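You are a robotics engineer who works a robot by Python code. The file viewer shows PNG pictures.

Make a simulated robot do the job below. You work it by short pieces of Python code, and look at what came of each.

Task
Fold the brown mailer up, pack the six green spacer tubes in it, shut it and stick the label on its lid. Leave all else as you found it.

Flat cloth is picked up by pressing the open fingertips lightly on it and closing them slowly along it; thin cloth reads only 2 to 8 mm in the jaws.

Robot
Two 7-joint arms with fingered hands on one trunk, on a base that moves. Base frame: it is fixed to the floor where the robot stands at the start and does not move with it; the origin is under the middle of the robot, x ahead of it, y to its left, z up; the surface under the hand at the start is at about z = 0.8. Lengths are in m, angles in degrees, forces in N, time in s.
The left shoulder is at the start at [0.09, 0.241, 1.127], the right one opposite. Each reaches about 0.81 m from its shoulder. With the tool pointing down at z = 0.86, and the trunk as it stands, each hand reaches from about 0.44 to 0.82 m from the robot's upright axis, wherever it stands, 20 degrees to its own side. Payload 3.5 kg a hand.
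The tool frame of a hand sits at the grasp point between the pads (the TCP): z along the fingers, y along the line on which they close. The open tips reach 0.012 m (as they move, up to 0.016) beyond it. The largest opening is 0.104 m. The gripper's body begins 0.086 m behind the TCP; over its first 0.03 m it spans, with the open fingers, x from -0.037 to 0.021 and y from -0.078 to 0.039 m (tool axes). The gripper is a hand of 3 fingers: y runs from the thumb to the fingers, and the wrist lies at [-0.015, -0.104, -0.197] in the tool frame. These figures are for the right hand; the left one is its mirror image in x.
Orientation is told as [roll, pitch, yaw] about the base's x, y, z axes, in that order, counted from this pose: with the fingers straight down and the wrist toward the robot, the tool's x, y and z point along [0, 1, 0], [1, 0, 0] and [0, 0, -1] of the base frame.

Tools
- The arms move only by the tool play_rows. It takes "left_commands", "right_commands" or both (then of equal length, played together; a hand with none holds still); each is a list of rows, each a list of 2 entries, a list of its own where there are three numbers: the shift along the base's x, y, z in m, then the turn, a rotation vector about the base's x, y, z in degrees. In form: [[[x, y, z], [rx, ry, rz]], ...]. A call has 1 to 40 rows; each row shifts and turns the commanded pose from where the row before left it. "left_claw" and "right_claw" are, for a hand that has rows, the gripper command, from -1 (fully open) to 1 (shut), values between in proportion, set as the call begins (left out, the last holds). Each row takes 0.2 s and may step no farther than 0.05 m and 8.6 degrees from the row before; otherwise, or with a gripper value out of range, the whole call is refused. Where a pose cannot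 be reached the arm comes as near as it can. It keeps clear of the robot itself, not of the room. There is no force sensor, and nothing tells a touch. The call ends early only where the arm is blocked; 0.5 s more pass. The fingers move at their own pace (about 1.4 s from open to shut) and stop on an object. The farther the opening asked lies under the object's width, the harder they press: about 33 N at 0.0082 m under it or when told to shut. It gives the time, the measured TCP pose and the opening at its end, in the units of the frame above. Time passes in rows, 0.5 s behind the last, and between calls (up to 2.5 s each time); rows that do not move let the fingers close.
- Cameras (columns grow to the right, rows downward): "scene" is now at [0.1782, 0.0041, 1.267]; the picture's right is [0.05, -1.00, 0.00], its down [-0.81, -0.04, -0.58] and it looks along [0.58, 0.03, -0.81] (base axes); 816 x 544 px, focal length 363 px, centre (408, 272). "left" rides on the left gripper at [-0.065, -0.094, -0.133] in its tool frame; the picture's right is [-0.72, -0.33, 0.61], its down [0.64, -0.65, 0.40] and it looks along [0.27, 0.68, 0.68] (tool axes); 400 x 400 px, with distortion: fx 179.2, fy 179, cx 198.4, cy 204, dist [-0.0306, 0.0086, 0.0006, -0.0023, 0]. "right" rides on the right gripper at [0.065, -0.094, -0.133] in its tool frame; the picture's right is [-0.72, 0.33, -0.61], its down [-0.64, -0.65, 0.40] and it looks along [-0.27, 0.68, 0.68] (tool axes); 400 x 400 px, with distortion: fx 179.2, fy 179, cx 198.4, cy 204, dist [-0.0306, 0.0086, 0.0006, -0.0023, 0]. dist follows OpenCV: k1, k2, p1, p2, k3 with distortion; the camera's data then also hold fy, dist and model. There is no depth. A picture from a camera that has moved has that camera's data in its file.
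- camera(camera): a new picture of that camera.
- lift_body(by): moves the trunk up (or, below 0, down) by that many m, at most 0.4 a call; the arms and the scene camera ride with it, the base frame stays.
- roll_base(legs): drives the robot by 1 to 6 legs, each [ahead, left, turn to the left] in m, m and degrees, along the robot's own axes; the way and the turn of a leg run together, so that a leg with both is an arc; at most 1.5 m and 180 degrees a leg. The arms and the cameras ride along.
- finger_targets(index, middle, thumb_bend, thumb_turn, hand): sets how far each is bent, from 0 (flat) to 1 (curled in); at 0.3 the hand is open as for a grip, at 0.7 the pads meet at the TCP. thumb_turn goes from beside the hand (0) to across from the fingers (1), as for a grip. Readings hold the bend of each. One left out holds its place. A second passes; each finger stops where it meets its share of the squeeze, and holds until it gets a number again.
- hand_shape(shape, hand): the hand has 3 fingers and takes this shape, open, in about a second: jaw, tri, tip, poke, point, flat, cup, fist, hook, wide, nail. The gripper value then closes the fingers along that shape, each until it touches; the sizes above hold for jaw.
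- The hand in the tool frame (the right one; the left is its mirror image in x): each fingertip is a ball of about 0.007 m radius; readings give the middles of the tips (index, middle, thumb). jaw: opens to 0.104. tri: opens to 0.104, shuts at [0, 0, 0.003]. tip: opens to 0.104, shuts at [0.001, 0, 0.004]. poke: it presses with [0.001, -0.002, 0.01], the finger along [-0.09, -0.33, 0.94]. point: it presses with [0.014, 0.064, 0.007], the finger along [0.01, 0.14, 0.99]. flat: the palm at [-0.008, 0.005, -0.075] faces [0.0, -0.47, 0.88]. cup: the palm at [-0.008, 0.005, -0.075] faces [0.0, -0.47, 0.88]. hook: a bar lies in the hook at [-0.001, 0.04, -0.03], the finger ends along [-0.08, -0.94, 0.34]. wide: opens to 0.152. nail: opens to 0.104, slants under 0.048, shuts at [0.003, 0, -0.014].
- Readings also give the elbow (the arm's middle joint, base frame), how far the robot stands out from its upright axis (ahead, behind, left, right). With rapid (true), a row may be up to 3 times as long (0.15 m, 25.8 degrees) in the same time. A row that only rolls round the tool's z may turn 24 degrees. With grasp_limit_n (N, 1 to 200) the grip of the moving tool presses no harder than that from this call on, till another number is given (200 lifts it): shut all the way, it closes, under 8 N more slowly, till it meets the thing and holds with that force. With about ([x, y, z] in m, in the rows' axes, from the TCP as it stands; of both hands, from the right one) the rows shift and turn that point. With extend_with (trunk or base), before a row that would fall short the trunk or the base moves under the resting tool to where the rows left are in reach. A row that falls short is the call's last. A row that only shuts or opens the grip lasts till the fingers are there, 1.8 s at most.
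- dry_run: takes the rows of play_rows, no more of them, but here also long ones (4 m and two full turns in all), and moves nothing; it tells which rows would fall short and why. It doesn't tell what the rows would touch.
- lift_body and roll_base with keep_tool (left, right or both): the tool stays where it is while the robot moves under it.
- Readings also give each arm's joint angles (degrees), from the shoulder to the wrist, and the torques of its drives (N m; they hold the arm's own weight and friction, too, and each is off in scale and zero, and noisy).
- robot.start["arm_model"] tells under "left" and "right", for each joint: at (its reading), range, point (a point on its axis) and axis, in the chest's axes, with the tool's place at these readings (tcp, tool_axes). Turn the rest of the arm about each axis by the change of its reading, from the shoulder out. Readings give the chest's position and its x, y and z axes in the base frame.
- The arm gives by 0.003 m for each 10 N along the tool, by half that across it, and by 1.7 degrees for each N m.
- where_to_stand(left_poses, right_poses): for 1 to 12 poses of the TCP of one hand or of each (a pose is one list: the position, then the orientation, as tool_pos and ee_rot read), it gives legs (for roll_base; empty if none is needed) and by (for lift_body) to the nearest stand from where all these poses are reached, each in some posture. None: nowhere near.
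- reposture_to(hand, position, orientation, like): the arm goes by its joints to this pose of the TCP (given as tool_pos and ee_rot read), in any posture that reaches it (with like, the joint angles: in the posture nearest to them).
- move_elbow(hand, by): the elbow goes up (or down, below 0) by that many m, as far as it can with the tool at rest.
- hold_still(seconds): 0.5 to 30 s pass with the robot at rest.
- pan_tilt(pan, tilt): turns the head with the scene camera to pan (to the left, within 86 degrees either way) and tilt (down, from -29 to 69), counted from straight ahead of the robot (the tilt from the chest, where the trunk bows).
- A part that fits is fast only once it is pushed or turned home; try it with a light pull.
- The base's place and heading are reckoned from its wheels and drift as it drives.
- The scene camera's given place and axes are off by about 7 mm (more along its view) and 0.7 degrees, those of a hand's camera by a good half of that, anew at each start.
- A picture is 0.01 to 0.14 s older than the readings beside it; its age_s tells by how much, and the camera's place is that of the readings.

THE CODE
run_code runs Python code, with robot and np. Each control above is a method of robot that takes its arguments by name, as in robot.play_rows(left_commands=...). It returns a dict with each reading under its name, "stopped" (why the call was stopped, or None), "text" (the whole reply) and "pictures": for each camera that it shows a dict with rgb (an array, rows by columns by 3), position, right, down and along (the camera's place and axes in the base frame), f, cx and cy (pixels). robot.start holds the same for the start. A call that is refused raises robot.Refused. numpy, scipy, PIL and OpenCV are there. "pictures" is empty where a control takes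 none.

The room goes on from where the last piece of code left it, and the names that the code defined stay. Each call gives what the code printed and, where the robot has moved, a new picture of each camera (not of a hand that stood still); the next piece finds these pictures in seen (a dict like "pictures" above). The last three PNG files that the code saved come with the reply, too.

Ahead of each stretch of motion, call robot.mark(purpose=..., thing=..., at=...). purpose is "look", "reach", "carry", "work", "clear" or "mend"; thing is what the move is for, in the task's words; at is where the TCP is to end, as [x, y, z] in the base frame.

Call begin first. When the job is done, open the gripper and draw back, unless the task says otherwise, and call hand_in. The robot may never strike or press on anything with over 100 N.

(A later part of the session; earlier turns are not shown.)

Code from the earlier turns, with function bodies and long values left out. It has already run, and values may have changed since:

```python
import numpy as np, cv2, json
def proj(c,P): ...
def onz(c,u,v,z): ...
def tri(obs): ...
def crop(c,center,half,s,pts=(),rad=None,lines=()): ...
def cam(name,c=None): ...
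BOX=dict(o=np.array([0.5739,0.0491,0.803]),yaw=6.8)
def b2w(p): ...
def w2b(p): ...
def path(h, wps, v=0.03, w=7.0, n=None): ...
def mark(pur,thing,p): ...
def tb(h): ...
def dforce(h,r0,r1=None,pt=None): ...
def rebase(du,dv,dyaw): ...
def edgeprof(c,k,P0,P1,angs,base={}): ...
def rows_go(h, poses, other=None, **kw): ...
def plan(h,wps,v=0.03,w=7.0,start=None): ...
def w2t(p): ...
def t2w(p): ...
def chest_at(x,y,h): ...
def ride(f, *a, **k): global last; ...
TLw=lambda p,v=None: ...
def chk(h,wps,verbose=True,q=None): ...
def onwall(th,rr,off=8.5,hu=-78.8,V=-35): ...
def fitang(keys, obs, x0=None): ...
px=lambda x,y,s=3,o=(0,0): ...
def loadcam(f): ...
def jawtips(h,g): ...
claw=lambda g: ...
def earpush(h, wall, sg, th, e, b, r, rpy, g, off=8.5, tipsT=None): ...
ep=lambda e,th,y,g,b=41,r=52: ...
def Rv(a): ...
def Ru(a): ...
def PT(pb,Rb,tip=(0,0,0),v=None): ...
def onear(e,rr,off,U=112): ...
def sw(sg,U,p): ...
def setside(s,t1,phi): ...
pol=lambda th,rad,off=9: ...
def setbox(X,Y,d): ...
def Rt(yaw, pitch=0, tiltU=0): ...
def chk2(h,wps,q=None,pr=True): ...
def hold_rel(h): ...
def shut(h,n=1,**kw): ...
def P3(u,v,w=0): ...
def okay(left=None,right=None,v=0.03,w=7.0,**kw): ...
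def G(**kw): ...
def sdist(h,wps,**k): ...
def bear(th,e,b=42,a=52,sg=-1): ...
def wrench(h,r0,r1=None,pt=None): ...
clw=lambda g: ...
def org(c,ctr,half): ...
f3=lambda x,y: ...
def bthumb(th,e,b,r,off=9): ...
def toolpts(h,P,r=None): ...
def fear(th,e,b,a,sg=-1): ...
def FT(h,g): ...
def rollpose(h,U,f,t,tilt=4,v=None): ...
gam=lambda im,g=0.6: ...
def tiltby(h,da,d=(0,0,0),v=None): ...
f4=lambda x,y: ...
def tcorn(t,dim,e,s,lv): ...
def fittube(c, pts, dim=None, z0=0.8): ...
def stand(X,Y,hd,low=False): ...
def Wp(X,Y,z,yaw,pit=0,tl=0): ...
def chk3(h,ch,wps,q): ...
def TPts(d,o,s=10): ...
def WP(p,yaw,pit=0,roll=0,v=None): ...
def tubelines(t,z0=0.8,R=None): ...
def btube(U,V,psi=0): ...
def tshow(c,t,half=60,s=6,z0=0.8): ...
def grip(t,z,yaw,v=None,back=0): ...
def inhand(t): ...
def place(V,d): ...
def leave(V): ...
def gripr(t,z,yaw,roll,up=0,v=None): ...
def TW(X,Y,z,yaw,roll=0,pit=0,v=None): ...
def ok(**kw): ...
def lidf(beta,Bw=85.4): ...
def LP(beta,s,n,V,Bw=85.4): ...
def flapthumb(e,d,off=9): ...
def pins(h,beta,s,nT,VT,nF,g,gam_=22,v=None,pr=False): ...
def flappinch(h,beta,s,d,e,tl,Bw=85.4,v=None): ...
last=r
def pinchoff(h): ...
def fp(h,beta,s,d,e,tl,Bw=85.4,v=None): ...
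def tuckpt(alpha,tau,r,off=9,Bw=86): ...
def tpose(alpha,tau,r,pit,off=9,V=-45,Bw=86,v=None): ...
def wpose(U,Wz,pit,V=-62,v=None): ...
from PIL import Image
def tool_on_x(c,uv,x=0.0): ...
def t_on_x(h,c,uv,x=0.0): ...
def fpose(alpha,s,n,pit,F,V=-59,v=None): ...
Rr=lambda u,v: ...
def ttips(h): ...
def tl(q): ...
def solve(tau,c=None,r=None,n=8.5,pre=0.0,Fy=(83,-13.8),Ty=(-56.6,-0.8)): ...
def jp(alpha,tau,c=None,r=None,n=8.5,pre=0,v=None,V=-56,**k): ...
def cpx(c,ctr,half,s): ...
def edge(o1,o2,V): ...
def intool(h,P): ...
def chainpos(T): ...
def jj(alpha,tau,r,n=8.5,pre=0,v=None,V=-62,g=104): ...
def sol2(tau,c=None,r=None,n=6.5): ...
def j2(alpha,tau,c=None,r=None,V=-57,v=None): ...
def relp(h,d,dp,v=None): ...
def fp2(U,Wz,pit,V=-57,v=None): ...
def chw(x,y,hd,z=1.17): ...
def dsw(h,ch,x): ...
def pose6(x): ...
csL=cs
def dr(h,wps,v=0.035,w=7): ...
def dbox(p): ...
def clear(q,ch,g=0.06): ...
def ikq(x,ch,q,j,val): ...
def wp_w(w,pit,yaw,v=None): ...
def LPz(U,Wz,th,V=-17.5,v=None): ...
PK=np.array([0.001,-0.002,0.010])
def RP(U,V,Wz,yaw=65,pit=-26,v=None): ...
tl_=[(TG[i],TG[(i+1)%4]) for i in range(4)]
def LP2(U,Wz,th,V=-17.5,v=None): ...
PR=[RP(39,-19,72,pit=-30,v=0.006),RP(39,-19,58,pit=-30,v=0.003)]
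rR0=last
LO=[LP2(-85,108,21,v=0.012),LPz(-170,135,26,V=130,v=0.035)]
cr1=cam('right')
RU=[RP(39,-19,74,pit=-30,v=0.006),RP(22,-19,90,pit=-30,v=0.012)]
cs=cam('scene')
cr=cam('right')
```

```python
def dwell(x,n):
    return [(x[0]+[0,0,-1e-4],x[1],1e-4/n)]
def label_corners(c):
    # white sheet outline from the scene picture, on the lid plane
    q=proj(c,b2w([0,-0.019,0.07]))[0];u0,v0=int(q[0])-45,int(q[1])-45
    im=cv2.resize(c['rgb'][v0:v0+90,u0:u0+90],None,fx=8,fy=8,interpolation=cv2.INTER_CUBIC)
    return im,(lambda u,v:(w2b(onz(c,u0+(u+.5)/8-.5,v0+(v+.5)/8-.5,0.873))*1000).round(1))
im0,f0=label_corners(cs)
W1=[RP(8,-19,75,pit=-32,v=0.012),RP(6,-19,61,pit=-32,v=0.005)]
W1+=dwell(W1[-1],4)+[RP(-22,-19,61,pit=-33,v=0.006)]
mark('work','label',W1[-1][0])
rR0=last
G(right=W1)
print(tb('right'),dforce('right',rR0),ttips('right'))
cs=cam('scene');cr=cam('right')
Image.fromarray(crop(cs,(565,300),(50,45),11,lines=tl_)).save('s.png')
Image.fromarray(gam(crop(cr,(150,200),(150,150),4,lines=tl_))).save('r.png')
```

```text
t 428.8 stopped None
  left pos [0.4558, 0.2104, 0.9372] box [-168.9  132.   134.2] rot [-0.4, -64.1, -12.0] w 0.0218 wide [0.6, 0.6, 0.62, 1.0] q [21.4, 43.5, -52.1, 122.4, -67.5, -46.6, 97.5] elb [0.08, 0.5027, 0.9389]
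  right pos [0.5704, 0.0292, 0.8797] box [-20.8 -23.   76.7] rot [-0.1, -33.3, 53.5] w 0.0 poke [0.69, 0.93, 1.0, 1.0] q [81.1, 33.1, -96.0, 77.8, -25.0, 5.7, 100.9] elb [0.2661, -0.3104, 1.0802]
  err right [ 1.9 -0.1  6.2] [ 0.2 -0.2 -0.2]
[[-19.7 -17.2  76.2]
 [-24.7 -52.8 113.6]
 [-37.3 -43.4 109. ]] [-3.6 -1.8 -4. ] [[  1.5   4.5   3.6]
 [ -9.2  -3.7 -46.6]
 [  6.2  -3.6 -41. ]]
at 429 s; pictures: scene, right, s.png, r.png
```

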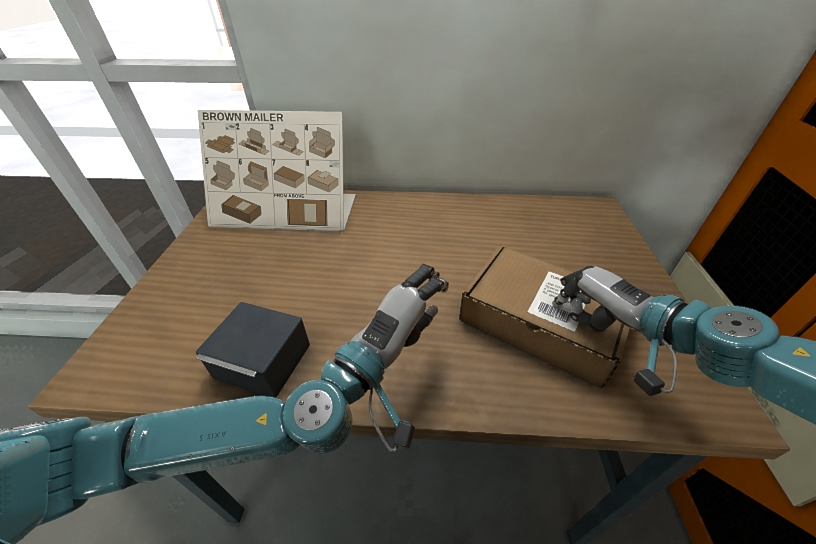

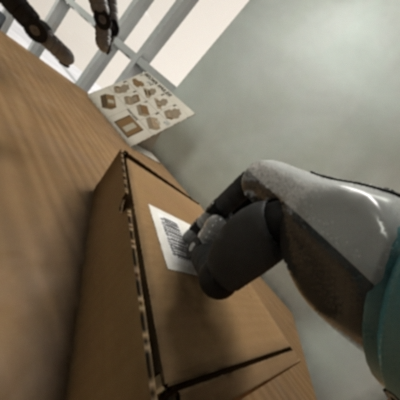

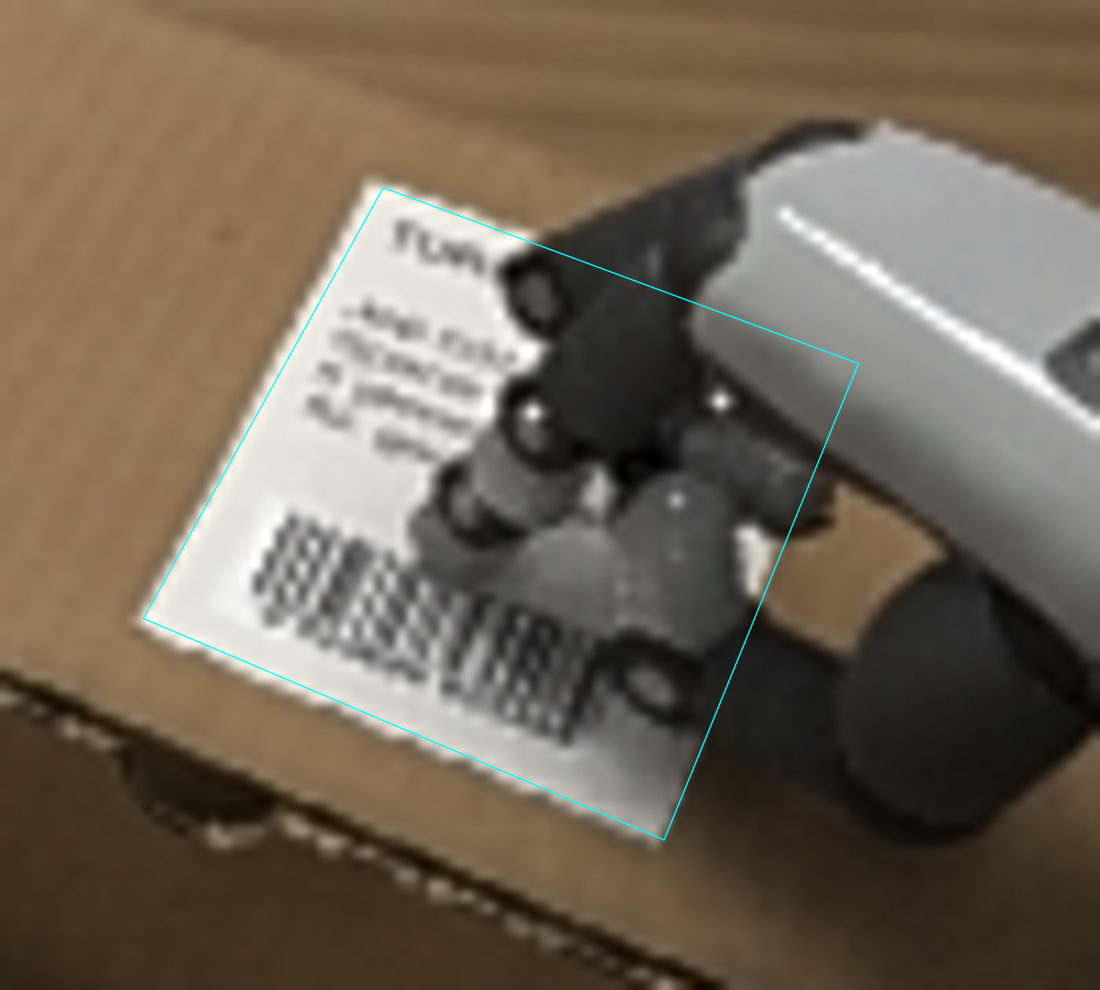

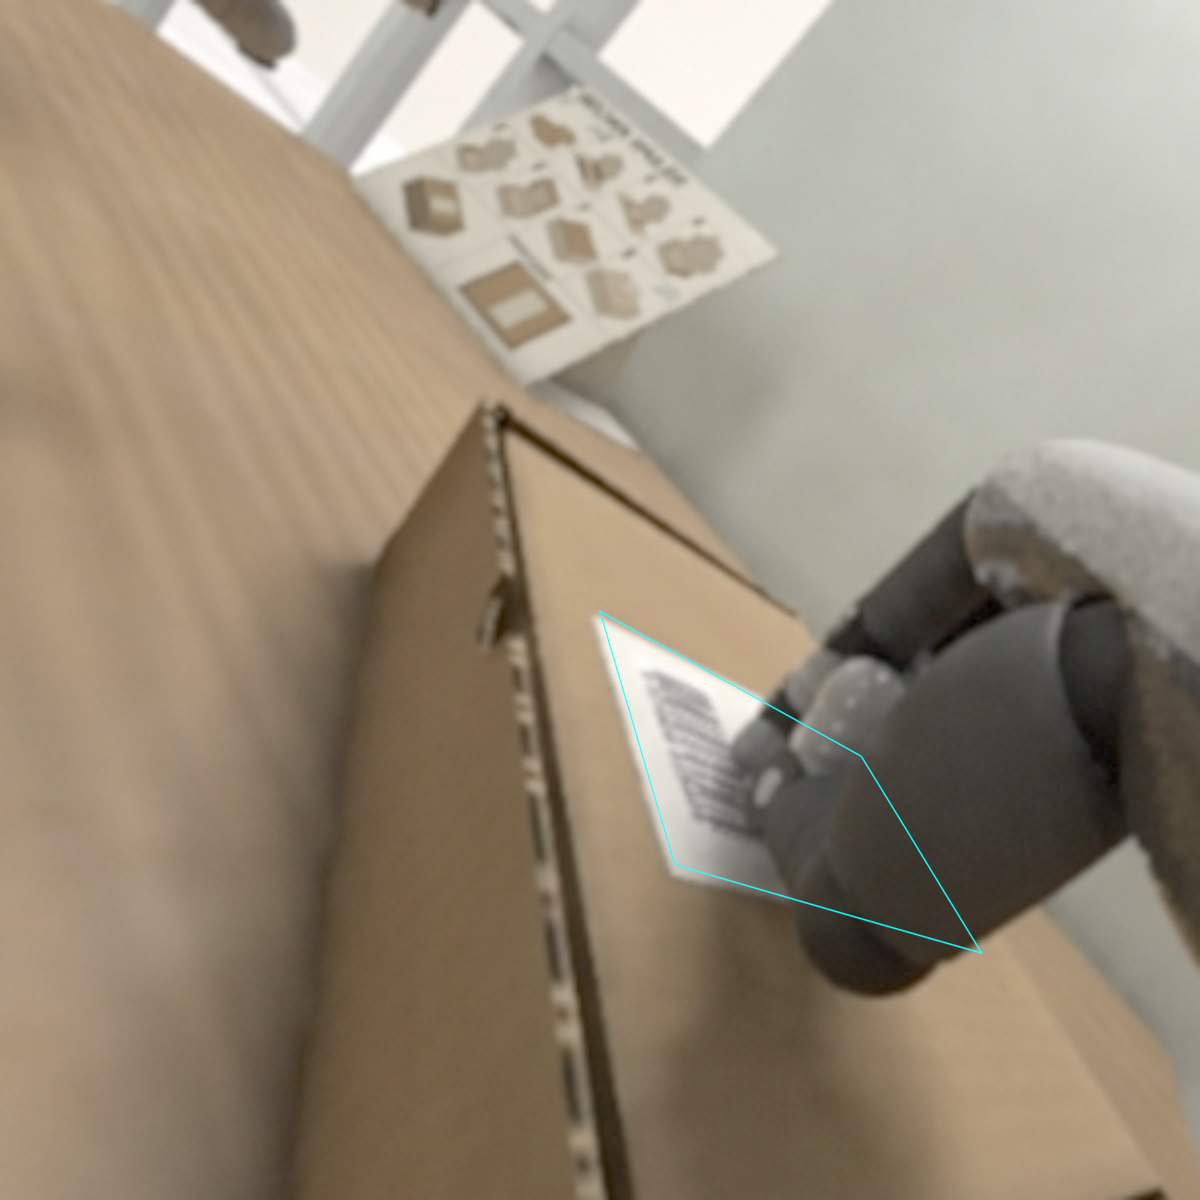

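```python
def RW_(U,V,v=0.011,d=9.0,pit=-30): return RP(U,V,68.3+0.036*U-d,pit=pit,v=v)
W2=[RW_(-48,-19,v=0.008),RW_(-48,9,v=0.008),RW_(47,9),RW_(47,-47),RW_(-48,-47),RW_(-48,-33,v=0.008)]
print(dr('right',W2[:3],0.011)['text'][:60],len(path('right',W2,0.011,7)));chk2('right',W2)
mark('work','label',W2[-1][0])
G(right=W2,v=0.011)
print(tb('right'),dforce('right',rR0),ttips('right'))
UP=[RP(-48,-33,78,pit=-30,v=0.008),RP(-70,-200,150,yaw=50,pit=-25,v=0.035)]
mark('clear','label',UP[-1][0])
G(right=UP)
cs=cam('scene');cr=cam('right');cl=cam('left')
Image.fromarray(crop(cs,(550,315),(105,85),6)).save('s.png')
Image.fromarray(gam(crop(cr,(150,170),(110,110),5))).save('r.png')
Image.fromarray(gam(crop(cl,(325,235),(75,90),6))).save('l.png')
```

```text
every row is in reach
right fingertips at the last pose, as  31
    r [-48. -22.  67.] [  87.   34. -106.   85.  -22.   -0.  103.] 0.0 elb [-0.21  0.06  0.3 ]
    r [-48.   6.  67.] [  88.   29. -107.   82.  -21.   -2.  104.] 0.0 elb [-0.19  0.07  0.3 ]
    r [47.  6. 71.] [ 84.  16. -97.  45. -18.  22.  97.] 0.0 elb [-0.15  0.13  0.28]
    r [ 47. -50.  71.] [ 83.  25. -96.  53. -18.  24.  95.] 0.0 elb [-0.18  0.09  0.29]
    r [-48. -50.  67.] [  86.   39. -104.   87.  -17.    2.   96.] 0.0 elb [-0.23  0.04  0.3 ]
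    r [-48. -36.  67.] [  86.   36. -105.   86.  -16.    1.   97.] 0.0 elb [-0.22  0.05  0.3 ]
t 435.5 stopped None
  left pos [0.4545, 0.2102, 0.9363] box [-170.2  131.5  133.3] rot [-0.3, -64.1, -12.2] w 0.0218 wide [0.6, 0.6, 0.62, 1.0] q [21.4, 43.5, -52.2, 122.3, -67.5, -46.6, 97.5] elb [0.08, 0.5027, 0.9389]
  right pos [0.5433, 0.018, 0.8815] box [-45.1 -39.3  78.5] rot [-0.5, -30.6, 53.4] w 0.0 poke [0.73, 0.93, 1.0, 1.0] q [87.7, 37.0, -105.3, 86.7, -19.7, 0.4, 100.6] elb [0.2653, -0.3297, 1.1074]
  err right [ 3.3 -2.9 11.3] [ 0.2 -0.7 -0.5]
[[-49.7 -41.9  75.7]
 [-48.7 -66.6 117.5]
 [-61.3 -58.2 111.9]] [ -6.1   4.1 -10.9] [[  3.1  -5.1   0.2]
 [ -8.8  -2.7 -46.8]
 [  6.2  -3.6 -41. ]]
t 437.6 stopped None
  left pos [0.4566, 0.2098, 0.9373] box [-168.   131.6  134.3] rot [-0.3, -64.1, -12.2] w 0.0218 wide [0.6, 0.6, 0.62, 1.0] q [21.4, 43.5, -52.1, 122.4, -67.5, -46.6, 97.5] elb [0.08, 0.5027, 0.9389]
  right pos [0.4861, -0.1377, 0.9632] box [ -70.4 -203.3  160.2] rot [0.4, -25.3, 38.4] w 0.0 poke [0.71, 0.93, 1.0, 1.0] q [130.6, 58.8, -143.9, 114.9, -9.9, -7.8, 108.8] elb [0.1726, -0.4201, 1.2347]
  err right [ 0.4 -0.8  0.3] [ 0.5 -0.  -0. ]
at 438 s; pictures: scene, right, s.png, r.png, l.png
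```

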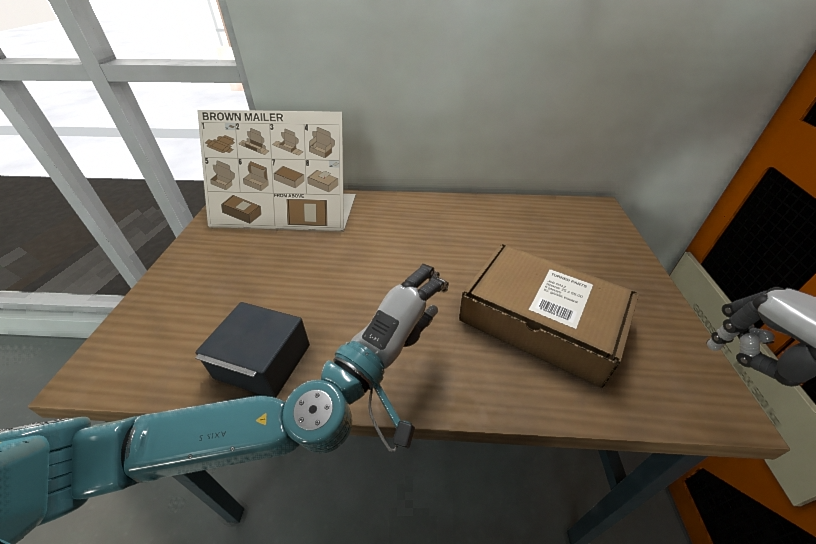

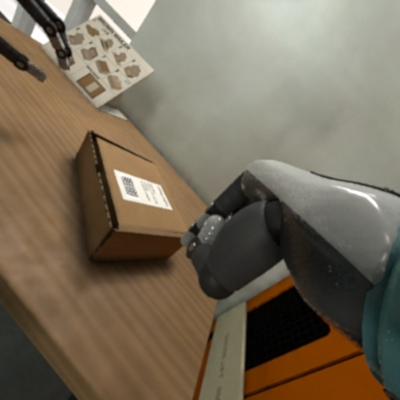

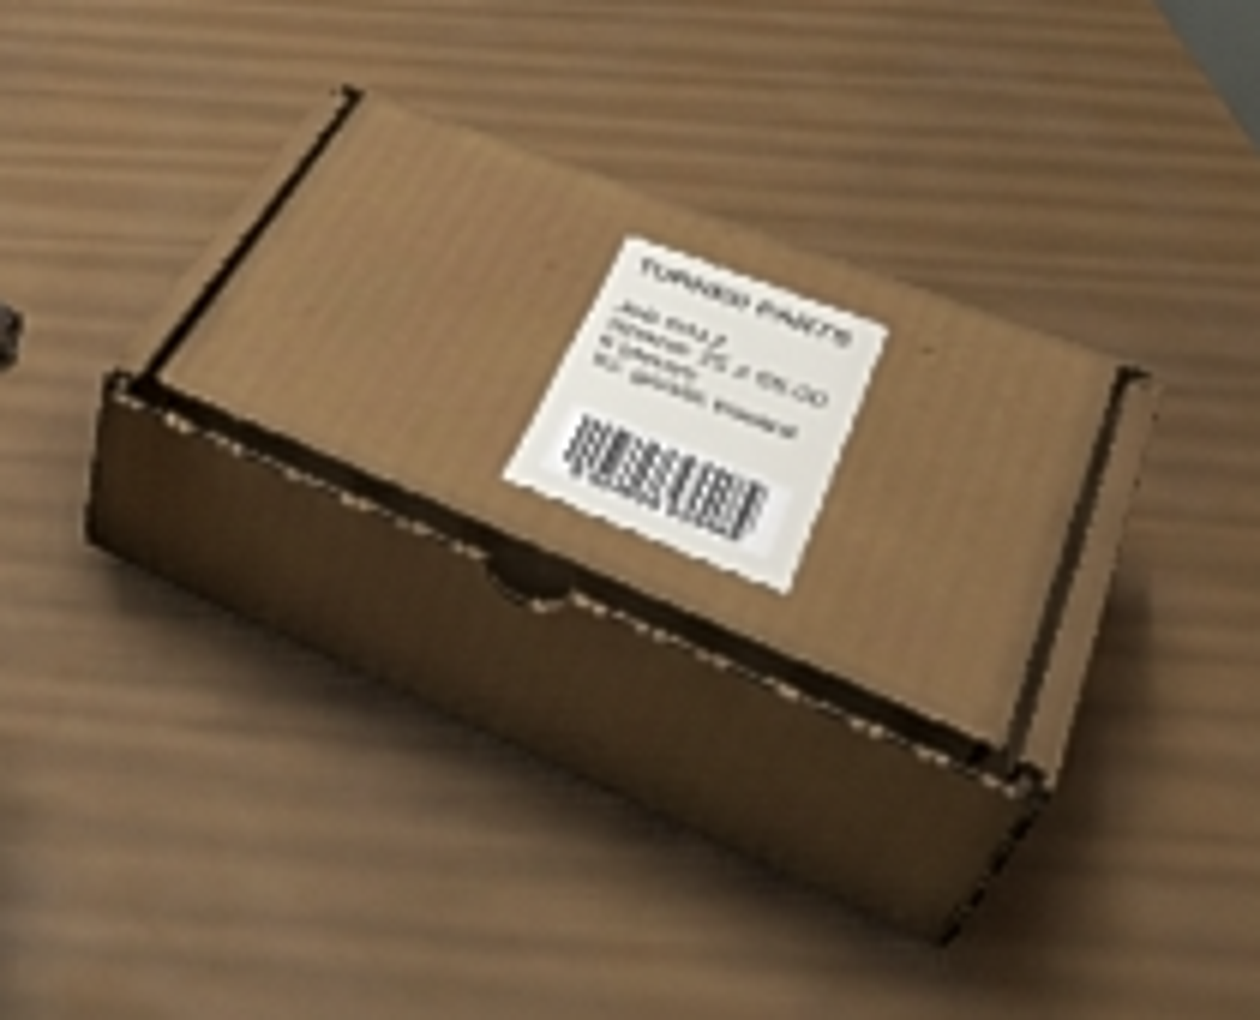

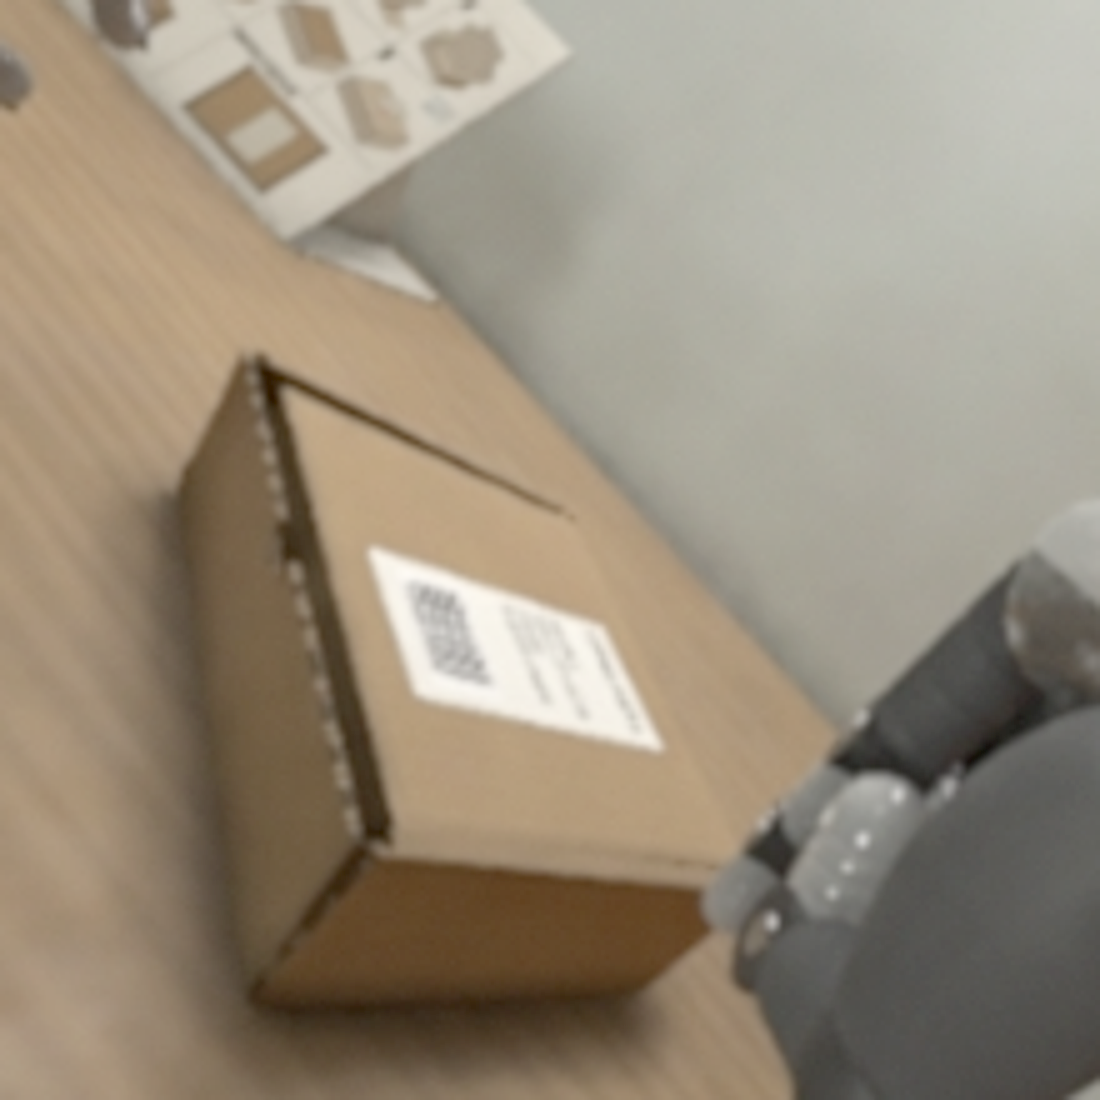

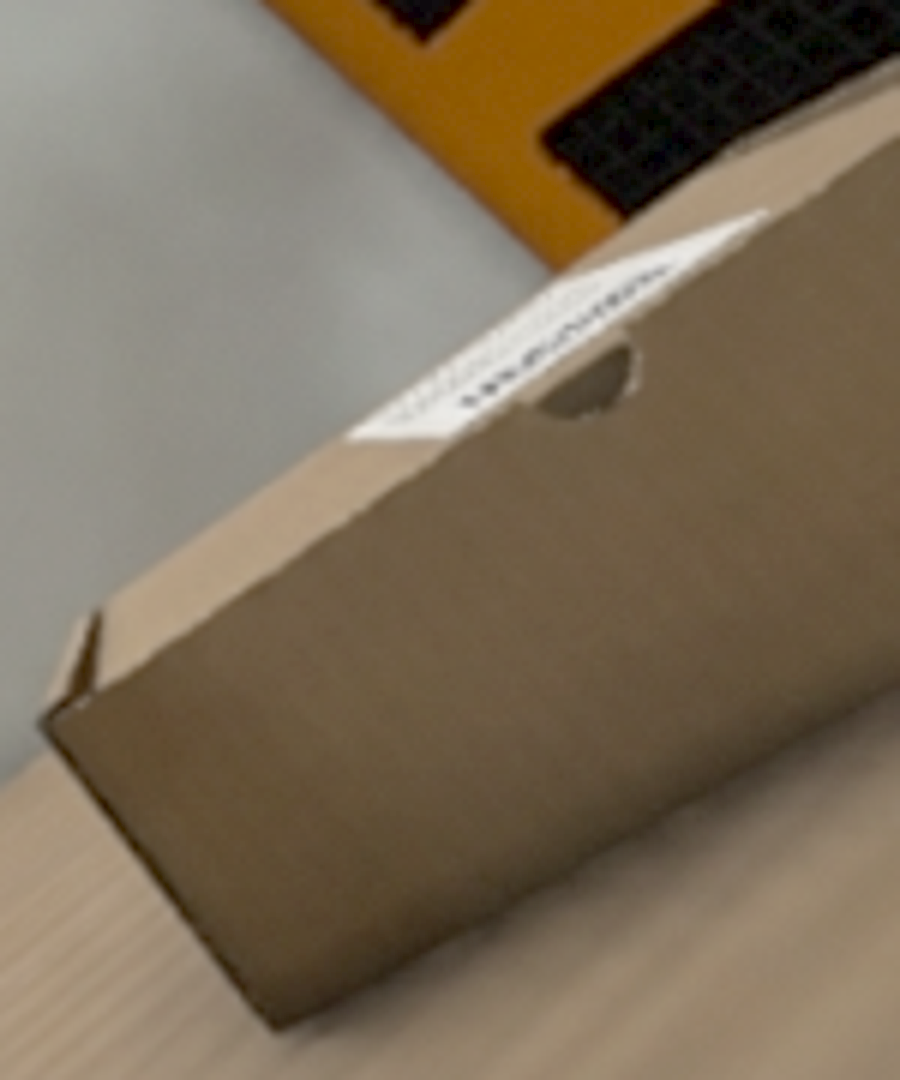

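```python
Sa=cpx(cs,(550,315),(105,85),6);Ra=cpx(cr,(150,170),(110,110),5);La=cpx(cl,(325,235),(75,90),6)
for nm,a,b in [('lidFL',(157,378),(283,387)),('lidFR',(1010,758),(392,833)),('lidBL',(365,92),(578,520)),('wallFL',(107,392),(250,362)),('wallFR',(1040,800),(357,838)),('botFR',(942,945),(252,1000)),
  ('labFL',(501,477),(368,546)),('labFR',(790,596),(416,697)),('labBR',(890,327),(664,752)),('labBL',(627,233),(603,625))]:
    p,e=tri([(cs,*Sa(*a)),(cr,*Ra(*b))]);print(nm,(w2b(p)*1000).round(1),np.abs(e).max(),(w2b(onz(cs,*Sa(*a),0.873))*1000).round(1))
for uv in [(1118,368),(345,88),(1160,385)]: print((w2b(onz(cs,*Sa(*uv),0.8745))*1000).round(1))
Image.fromarray(crop(csL,(550,315),(105,85),6)).save('a.png')
```

```text
lidFL [-69.  116.   68.8] 0.2 [-69.5 115.7  70. ]
lidFR [ -72.8 -115.8   69.8] 0.1 [ -72.9 -115.8   70. ]
lidBL [ 84.  115.7  74.9] 0.3 [ 89.4 117.4  70. ]
wallFL [-80.5 126.   67.6] 0.1 [-82.5 125.2  70. ]
wallFR [ -86.8 -123.3   75. ] 0.3 [ -81.6 -124.2   70. ]
botFR [ -78.4 -124.6    0.4] 0.2 [-134.8 -113.2   70. ]
labFL [-52.3  19.6  70. ] 0.0 [-52.2  19.6  70. ]
labFR [-51.4 -57.8  70.1] 0.1 [-51.1 -57.8  70. ]
labBR [ 63.6 -55.3  73.2] 0.1 [ 68.  -55.5  70. ]
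labBL [61.2 21.6 74.8] 0.1 [67.  22.3 70. ]
[  84.3 -114.2   71.5]
[ 85.8 123.3  71.5]
[  83.5 -125.4   71.5]
at 438 s; pictures: a.png
```

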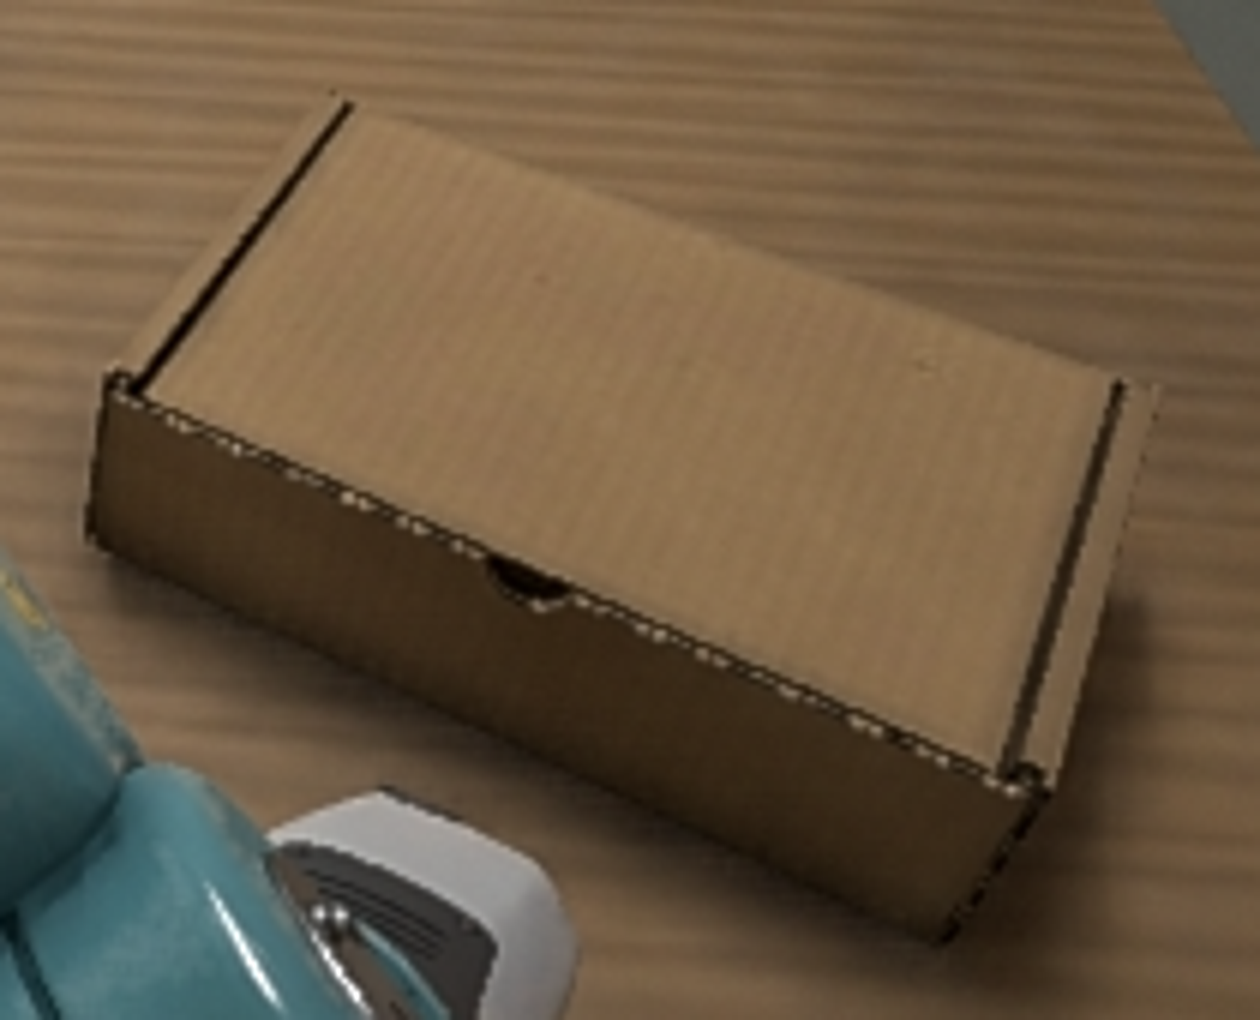

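```python
M1=[RP(48,-74,90,yaw=58,pit=-28,v=0.035),RP(50,-72,74,yaw=58,pit=-28,v=0.012),RP(49,-72,62,yaw=58,pit=-28,v=0.006),RP(18,-72,60,yaw=58,pit=-28,v=0.006)]
M1+=dwell(M1[-1],4)
mark('mend','lid of the mailer',M1[-1][0])
rR0=last
G(right=M1)
print(tb('right'),dforce('right',rR0),ttips('right'))
cs=cam('scene');cr=cam('right')
Image.fromarray(crop(cs,(550,315),(105,85),6)).save('s.png')
```

```text
t 441.2 stopped None
  left pos [0.4561, 0.2099, 0.9375] box [-168.5  131.6  134.5] rot [-0.4, -64.1, -12.2] w 0.0218 wide [0.6, 0.6, 0.62, 1.0] q [21.4, 43.5, -52.1, 122.4, -67.5, -46.6, 97.5] elb [0.08, 0.5027, 0.9389]
  right pos [0.6005, -0.0286, 0.8811] box [ 20.2 -73.7  78.1] rot [0.0, -28.5, 46.2] w 0.0 poke [0.71, 0.93, 1.0, 1.0] q [90.1, 34.8, -107.3, 74.6, -13.8, 4.8, 100.4] elb [0.2745, -0.3197, 1.1152]
  err right [2.9 1.3 8.4] [ 0.4 -0.3 -0.4]
[[ 19.1 -70.7  75.4]
 [ 14.3 -99.3 117.9]
 [  2.7 -89.6 112.4]] [-12.4 -13.5   2.8] [[  2.5   0.4   3.3]
 [ -8.8  -2.7 -46.8]
 [  6.2  -3.6 -41. ]]
at 441 s; pictures: scene, right, s.png
```

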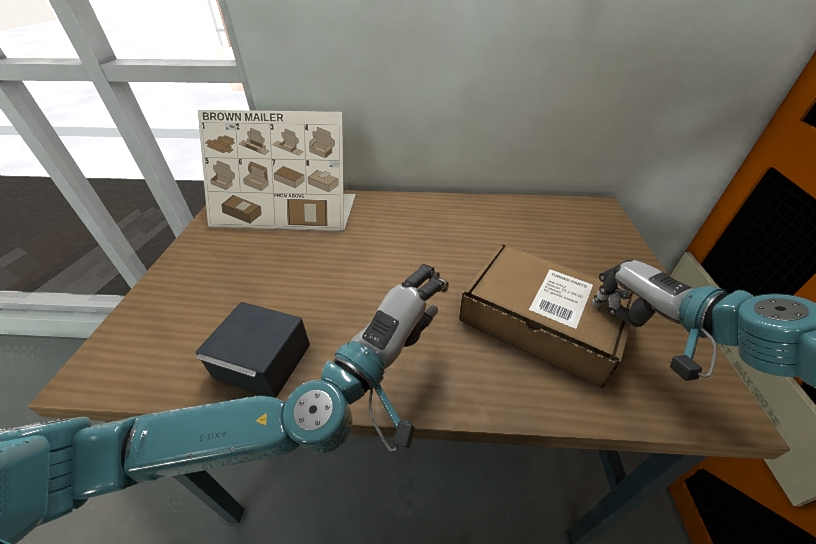

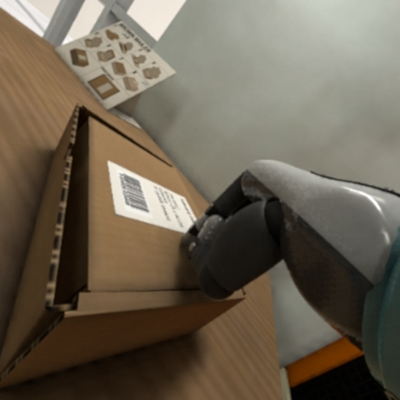

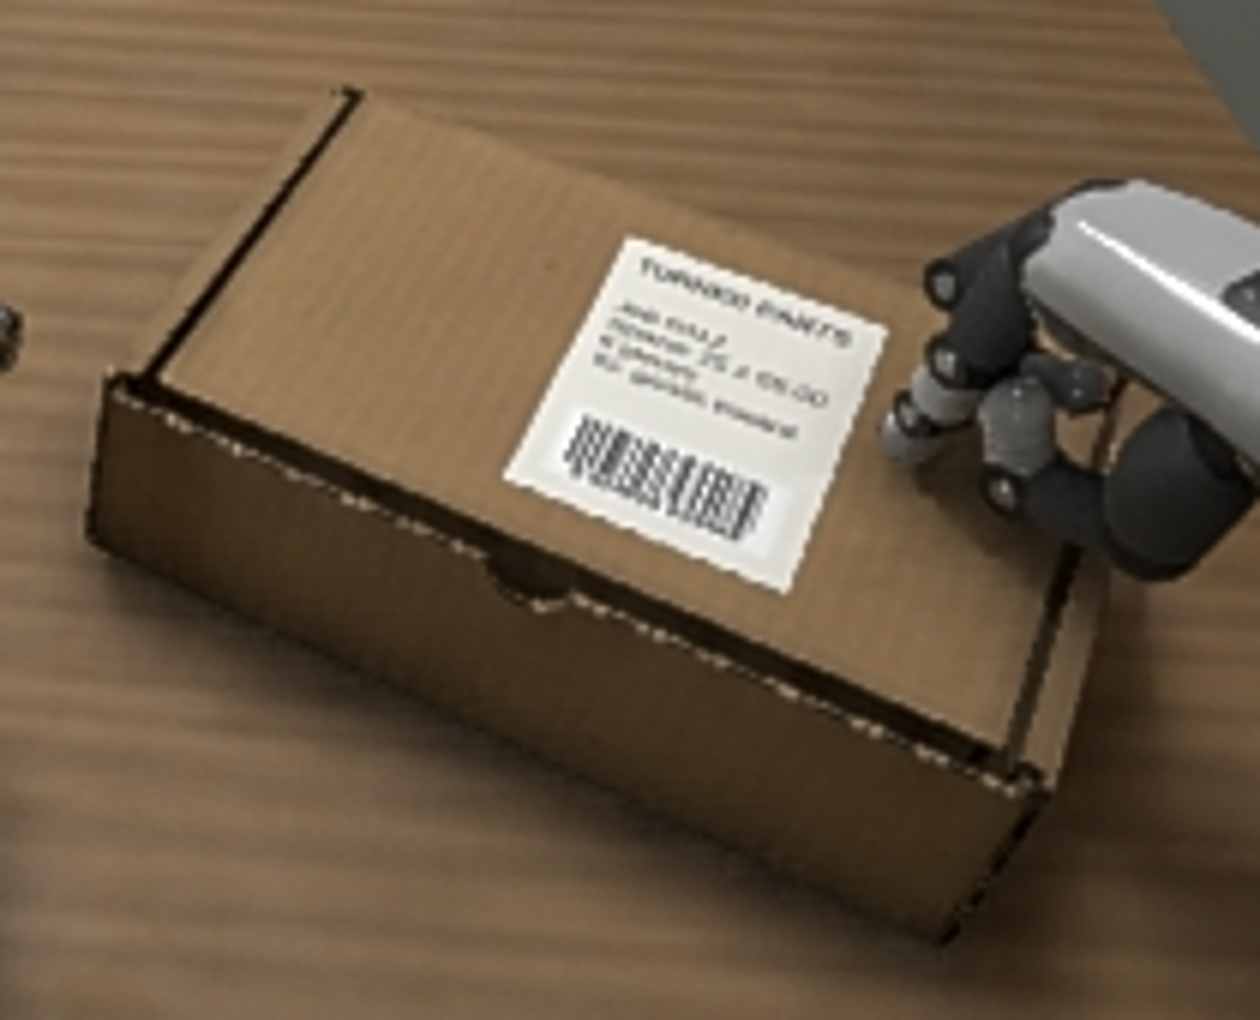

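```python
print(BOX)
c=cam('scene'); cr=cam('right'); cl=cam('left')
from PIL import Image
Image.fromarray(c['rgb']).crop((430,210,680,420)).resize((1000,840),Image.LANCZOS).save('s.png')
Image.fromarray(cr['rgb']).resize((800,800),Image.LANCZOS).save('r.png')
Image.fromarray(cl['rgb']).resize((800,800),Image.LANCZOS).save('l.png')
print(last['text'][:2500])
```

```text
{'o': array([0.59530765, 0.04762403, 0.803     ]), 'yaw': np.float64(-11.4)}
t: 441.2
left_tool_pos: [0.4561, 0.2099, 0.9375]
left_ee_rot: [-0.4, -64.1, -12.2]
left_gripper_width: 0.0218
left_shape: wide
left_bend: [0.6, 0.6, 0.62, 1.0]
left_fingertips: [[-0.0064, 0.0197, 0.0039], [0.0111, 0.0203, 0.0033], [-0.0002, -0.0204, 0.0037]]
left_joint angles: [21.4, 43.5, -52.1, 122.4, -67.5, -46.6, 97.5]
left_joint torques: [4.56, 3.88, 3.57, 3.76, -0.66, -0.17, 0.15]
left_elbow: [0.08, 0.5027, 0.9389]
right_tool_pos: [0.6005, -0.0286, 0.8811]
right_ee_rot: [0.0, -28.5, 46.2]
right_gripper_width: 0.0
right_shape: poke
right_bend: [0.71, 0.93, 1.0, 1.0]
right_fingertips: [[0.0025, 0.0004, 0.0033], [-0.0088, -0.0027, -0.0468], [0.0062, -0.0036, -0.041]]
right_joint angles: [90.1, 34.8, -107.3, 74.6, -13.8, 4.8, 100.4]
right_joint torques: [6.21, 1.34, 0.69, 1.01, -0.29, 0.83, -0.03]
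right_elbow: [0.2745, -0.3197, 1.1152]
right joints allow a turn about the tool's z of: [170.0, -60.0]
trunk travel left (down, up): [-0.263, 0.491]
robot x, y, heading: [-0.0604, 0.073, -0.2]
stands out: [0.696, 0.24, 0.506, 0.463]
chest position: [-0.0068, 0.0715, 1.169]
chest axes: [[0.9874, -0.0013, -0.1582], [0.0013, 1.0, -0.0002], [0.1582, 0.0, 0.9874]]
head pan, tilt: [22.0, 42.0]
at 441 s; pictures: s.png, r.png, l.png
```

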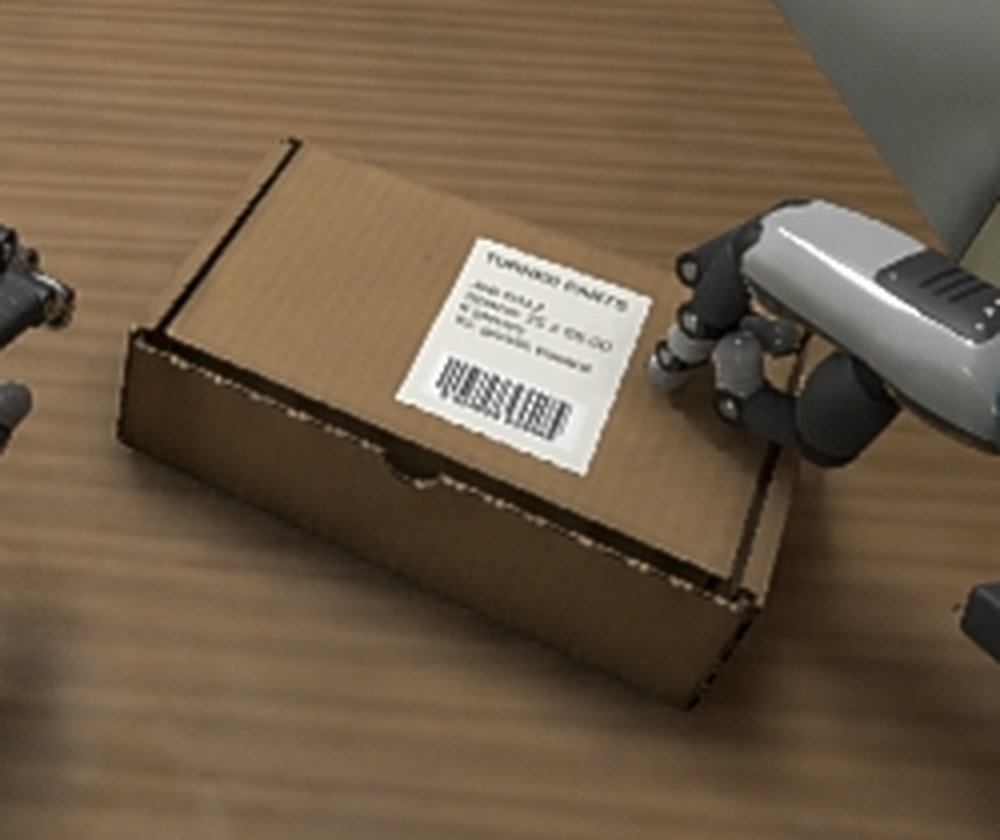

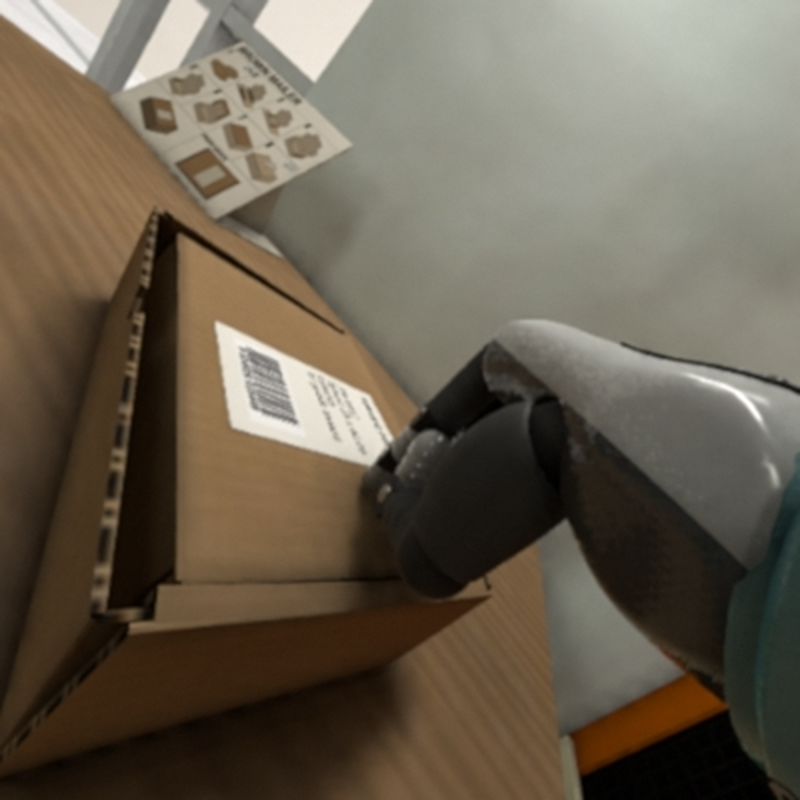

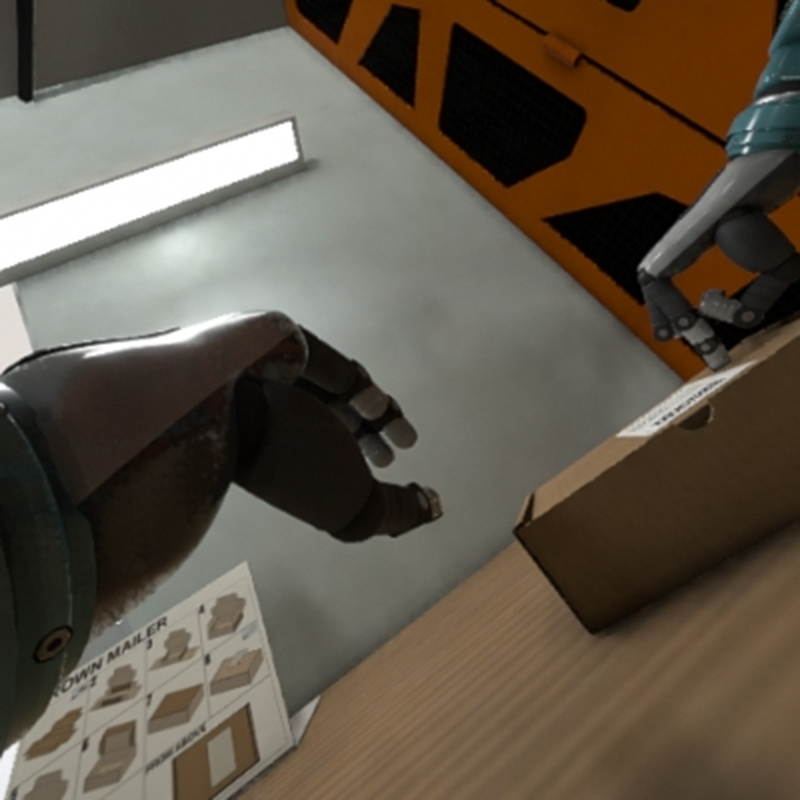

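```python
print(PK)
B=lambda *p: b2w(np.array(p,float)/1000)
L=[(B(86,-125,67),B(86,125,67)),(B(-70,-125,69),B(-70,125,69)),(B(-82,-135,68),B(-82,135,68)),(B(-77,-135,-3),B(-77,135,-3))]
Image.fromarray(crop(c,(555,315),(110,90),5,lines=L)).save('s.png')
Image.fromarray(crop(cr,(130,230),(130,150),3,lines=L)).save('r.png')
Image.fromarray(crop(cl,(320,230),(80,100),5,lines=L)).save('l.png')
```

```text
[ 0.001 -0.002  0.01 ]
at 441 s; pictures: s.png, r.png, l.png
```

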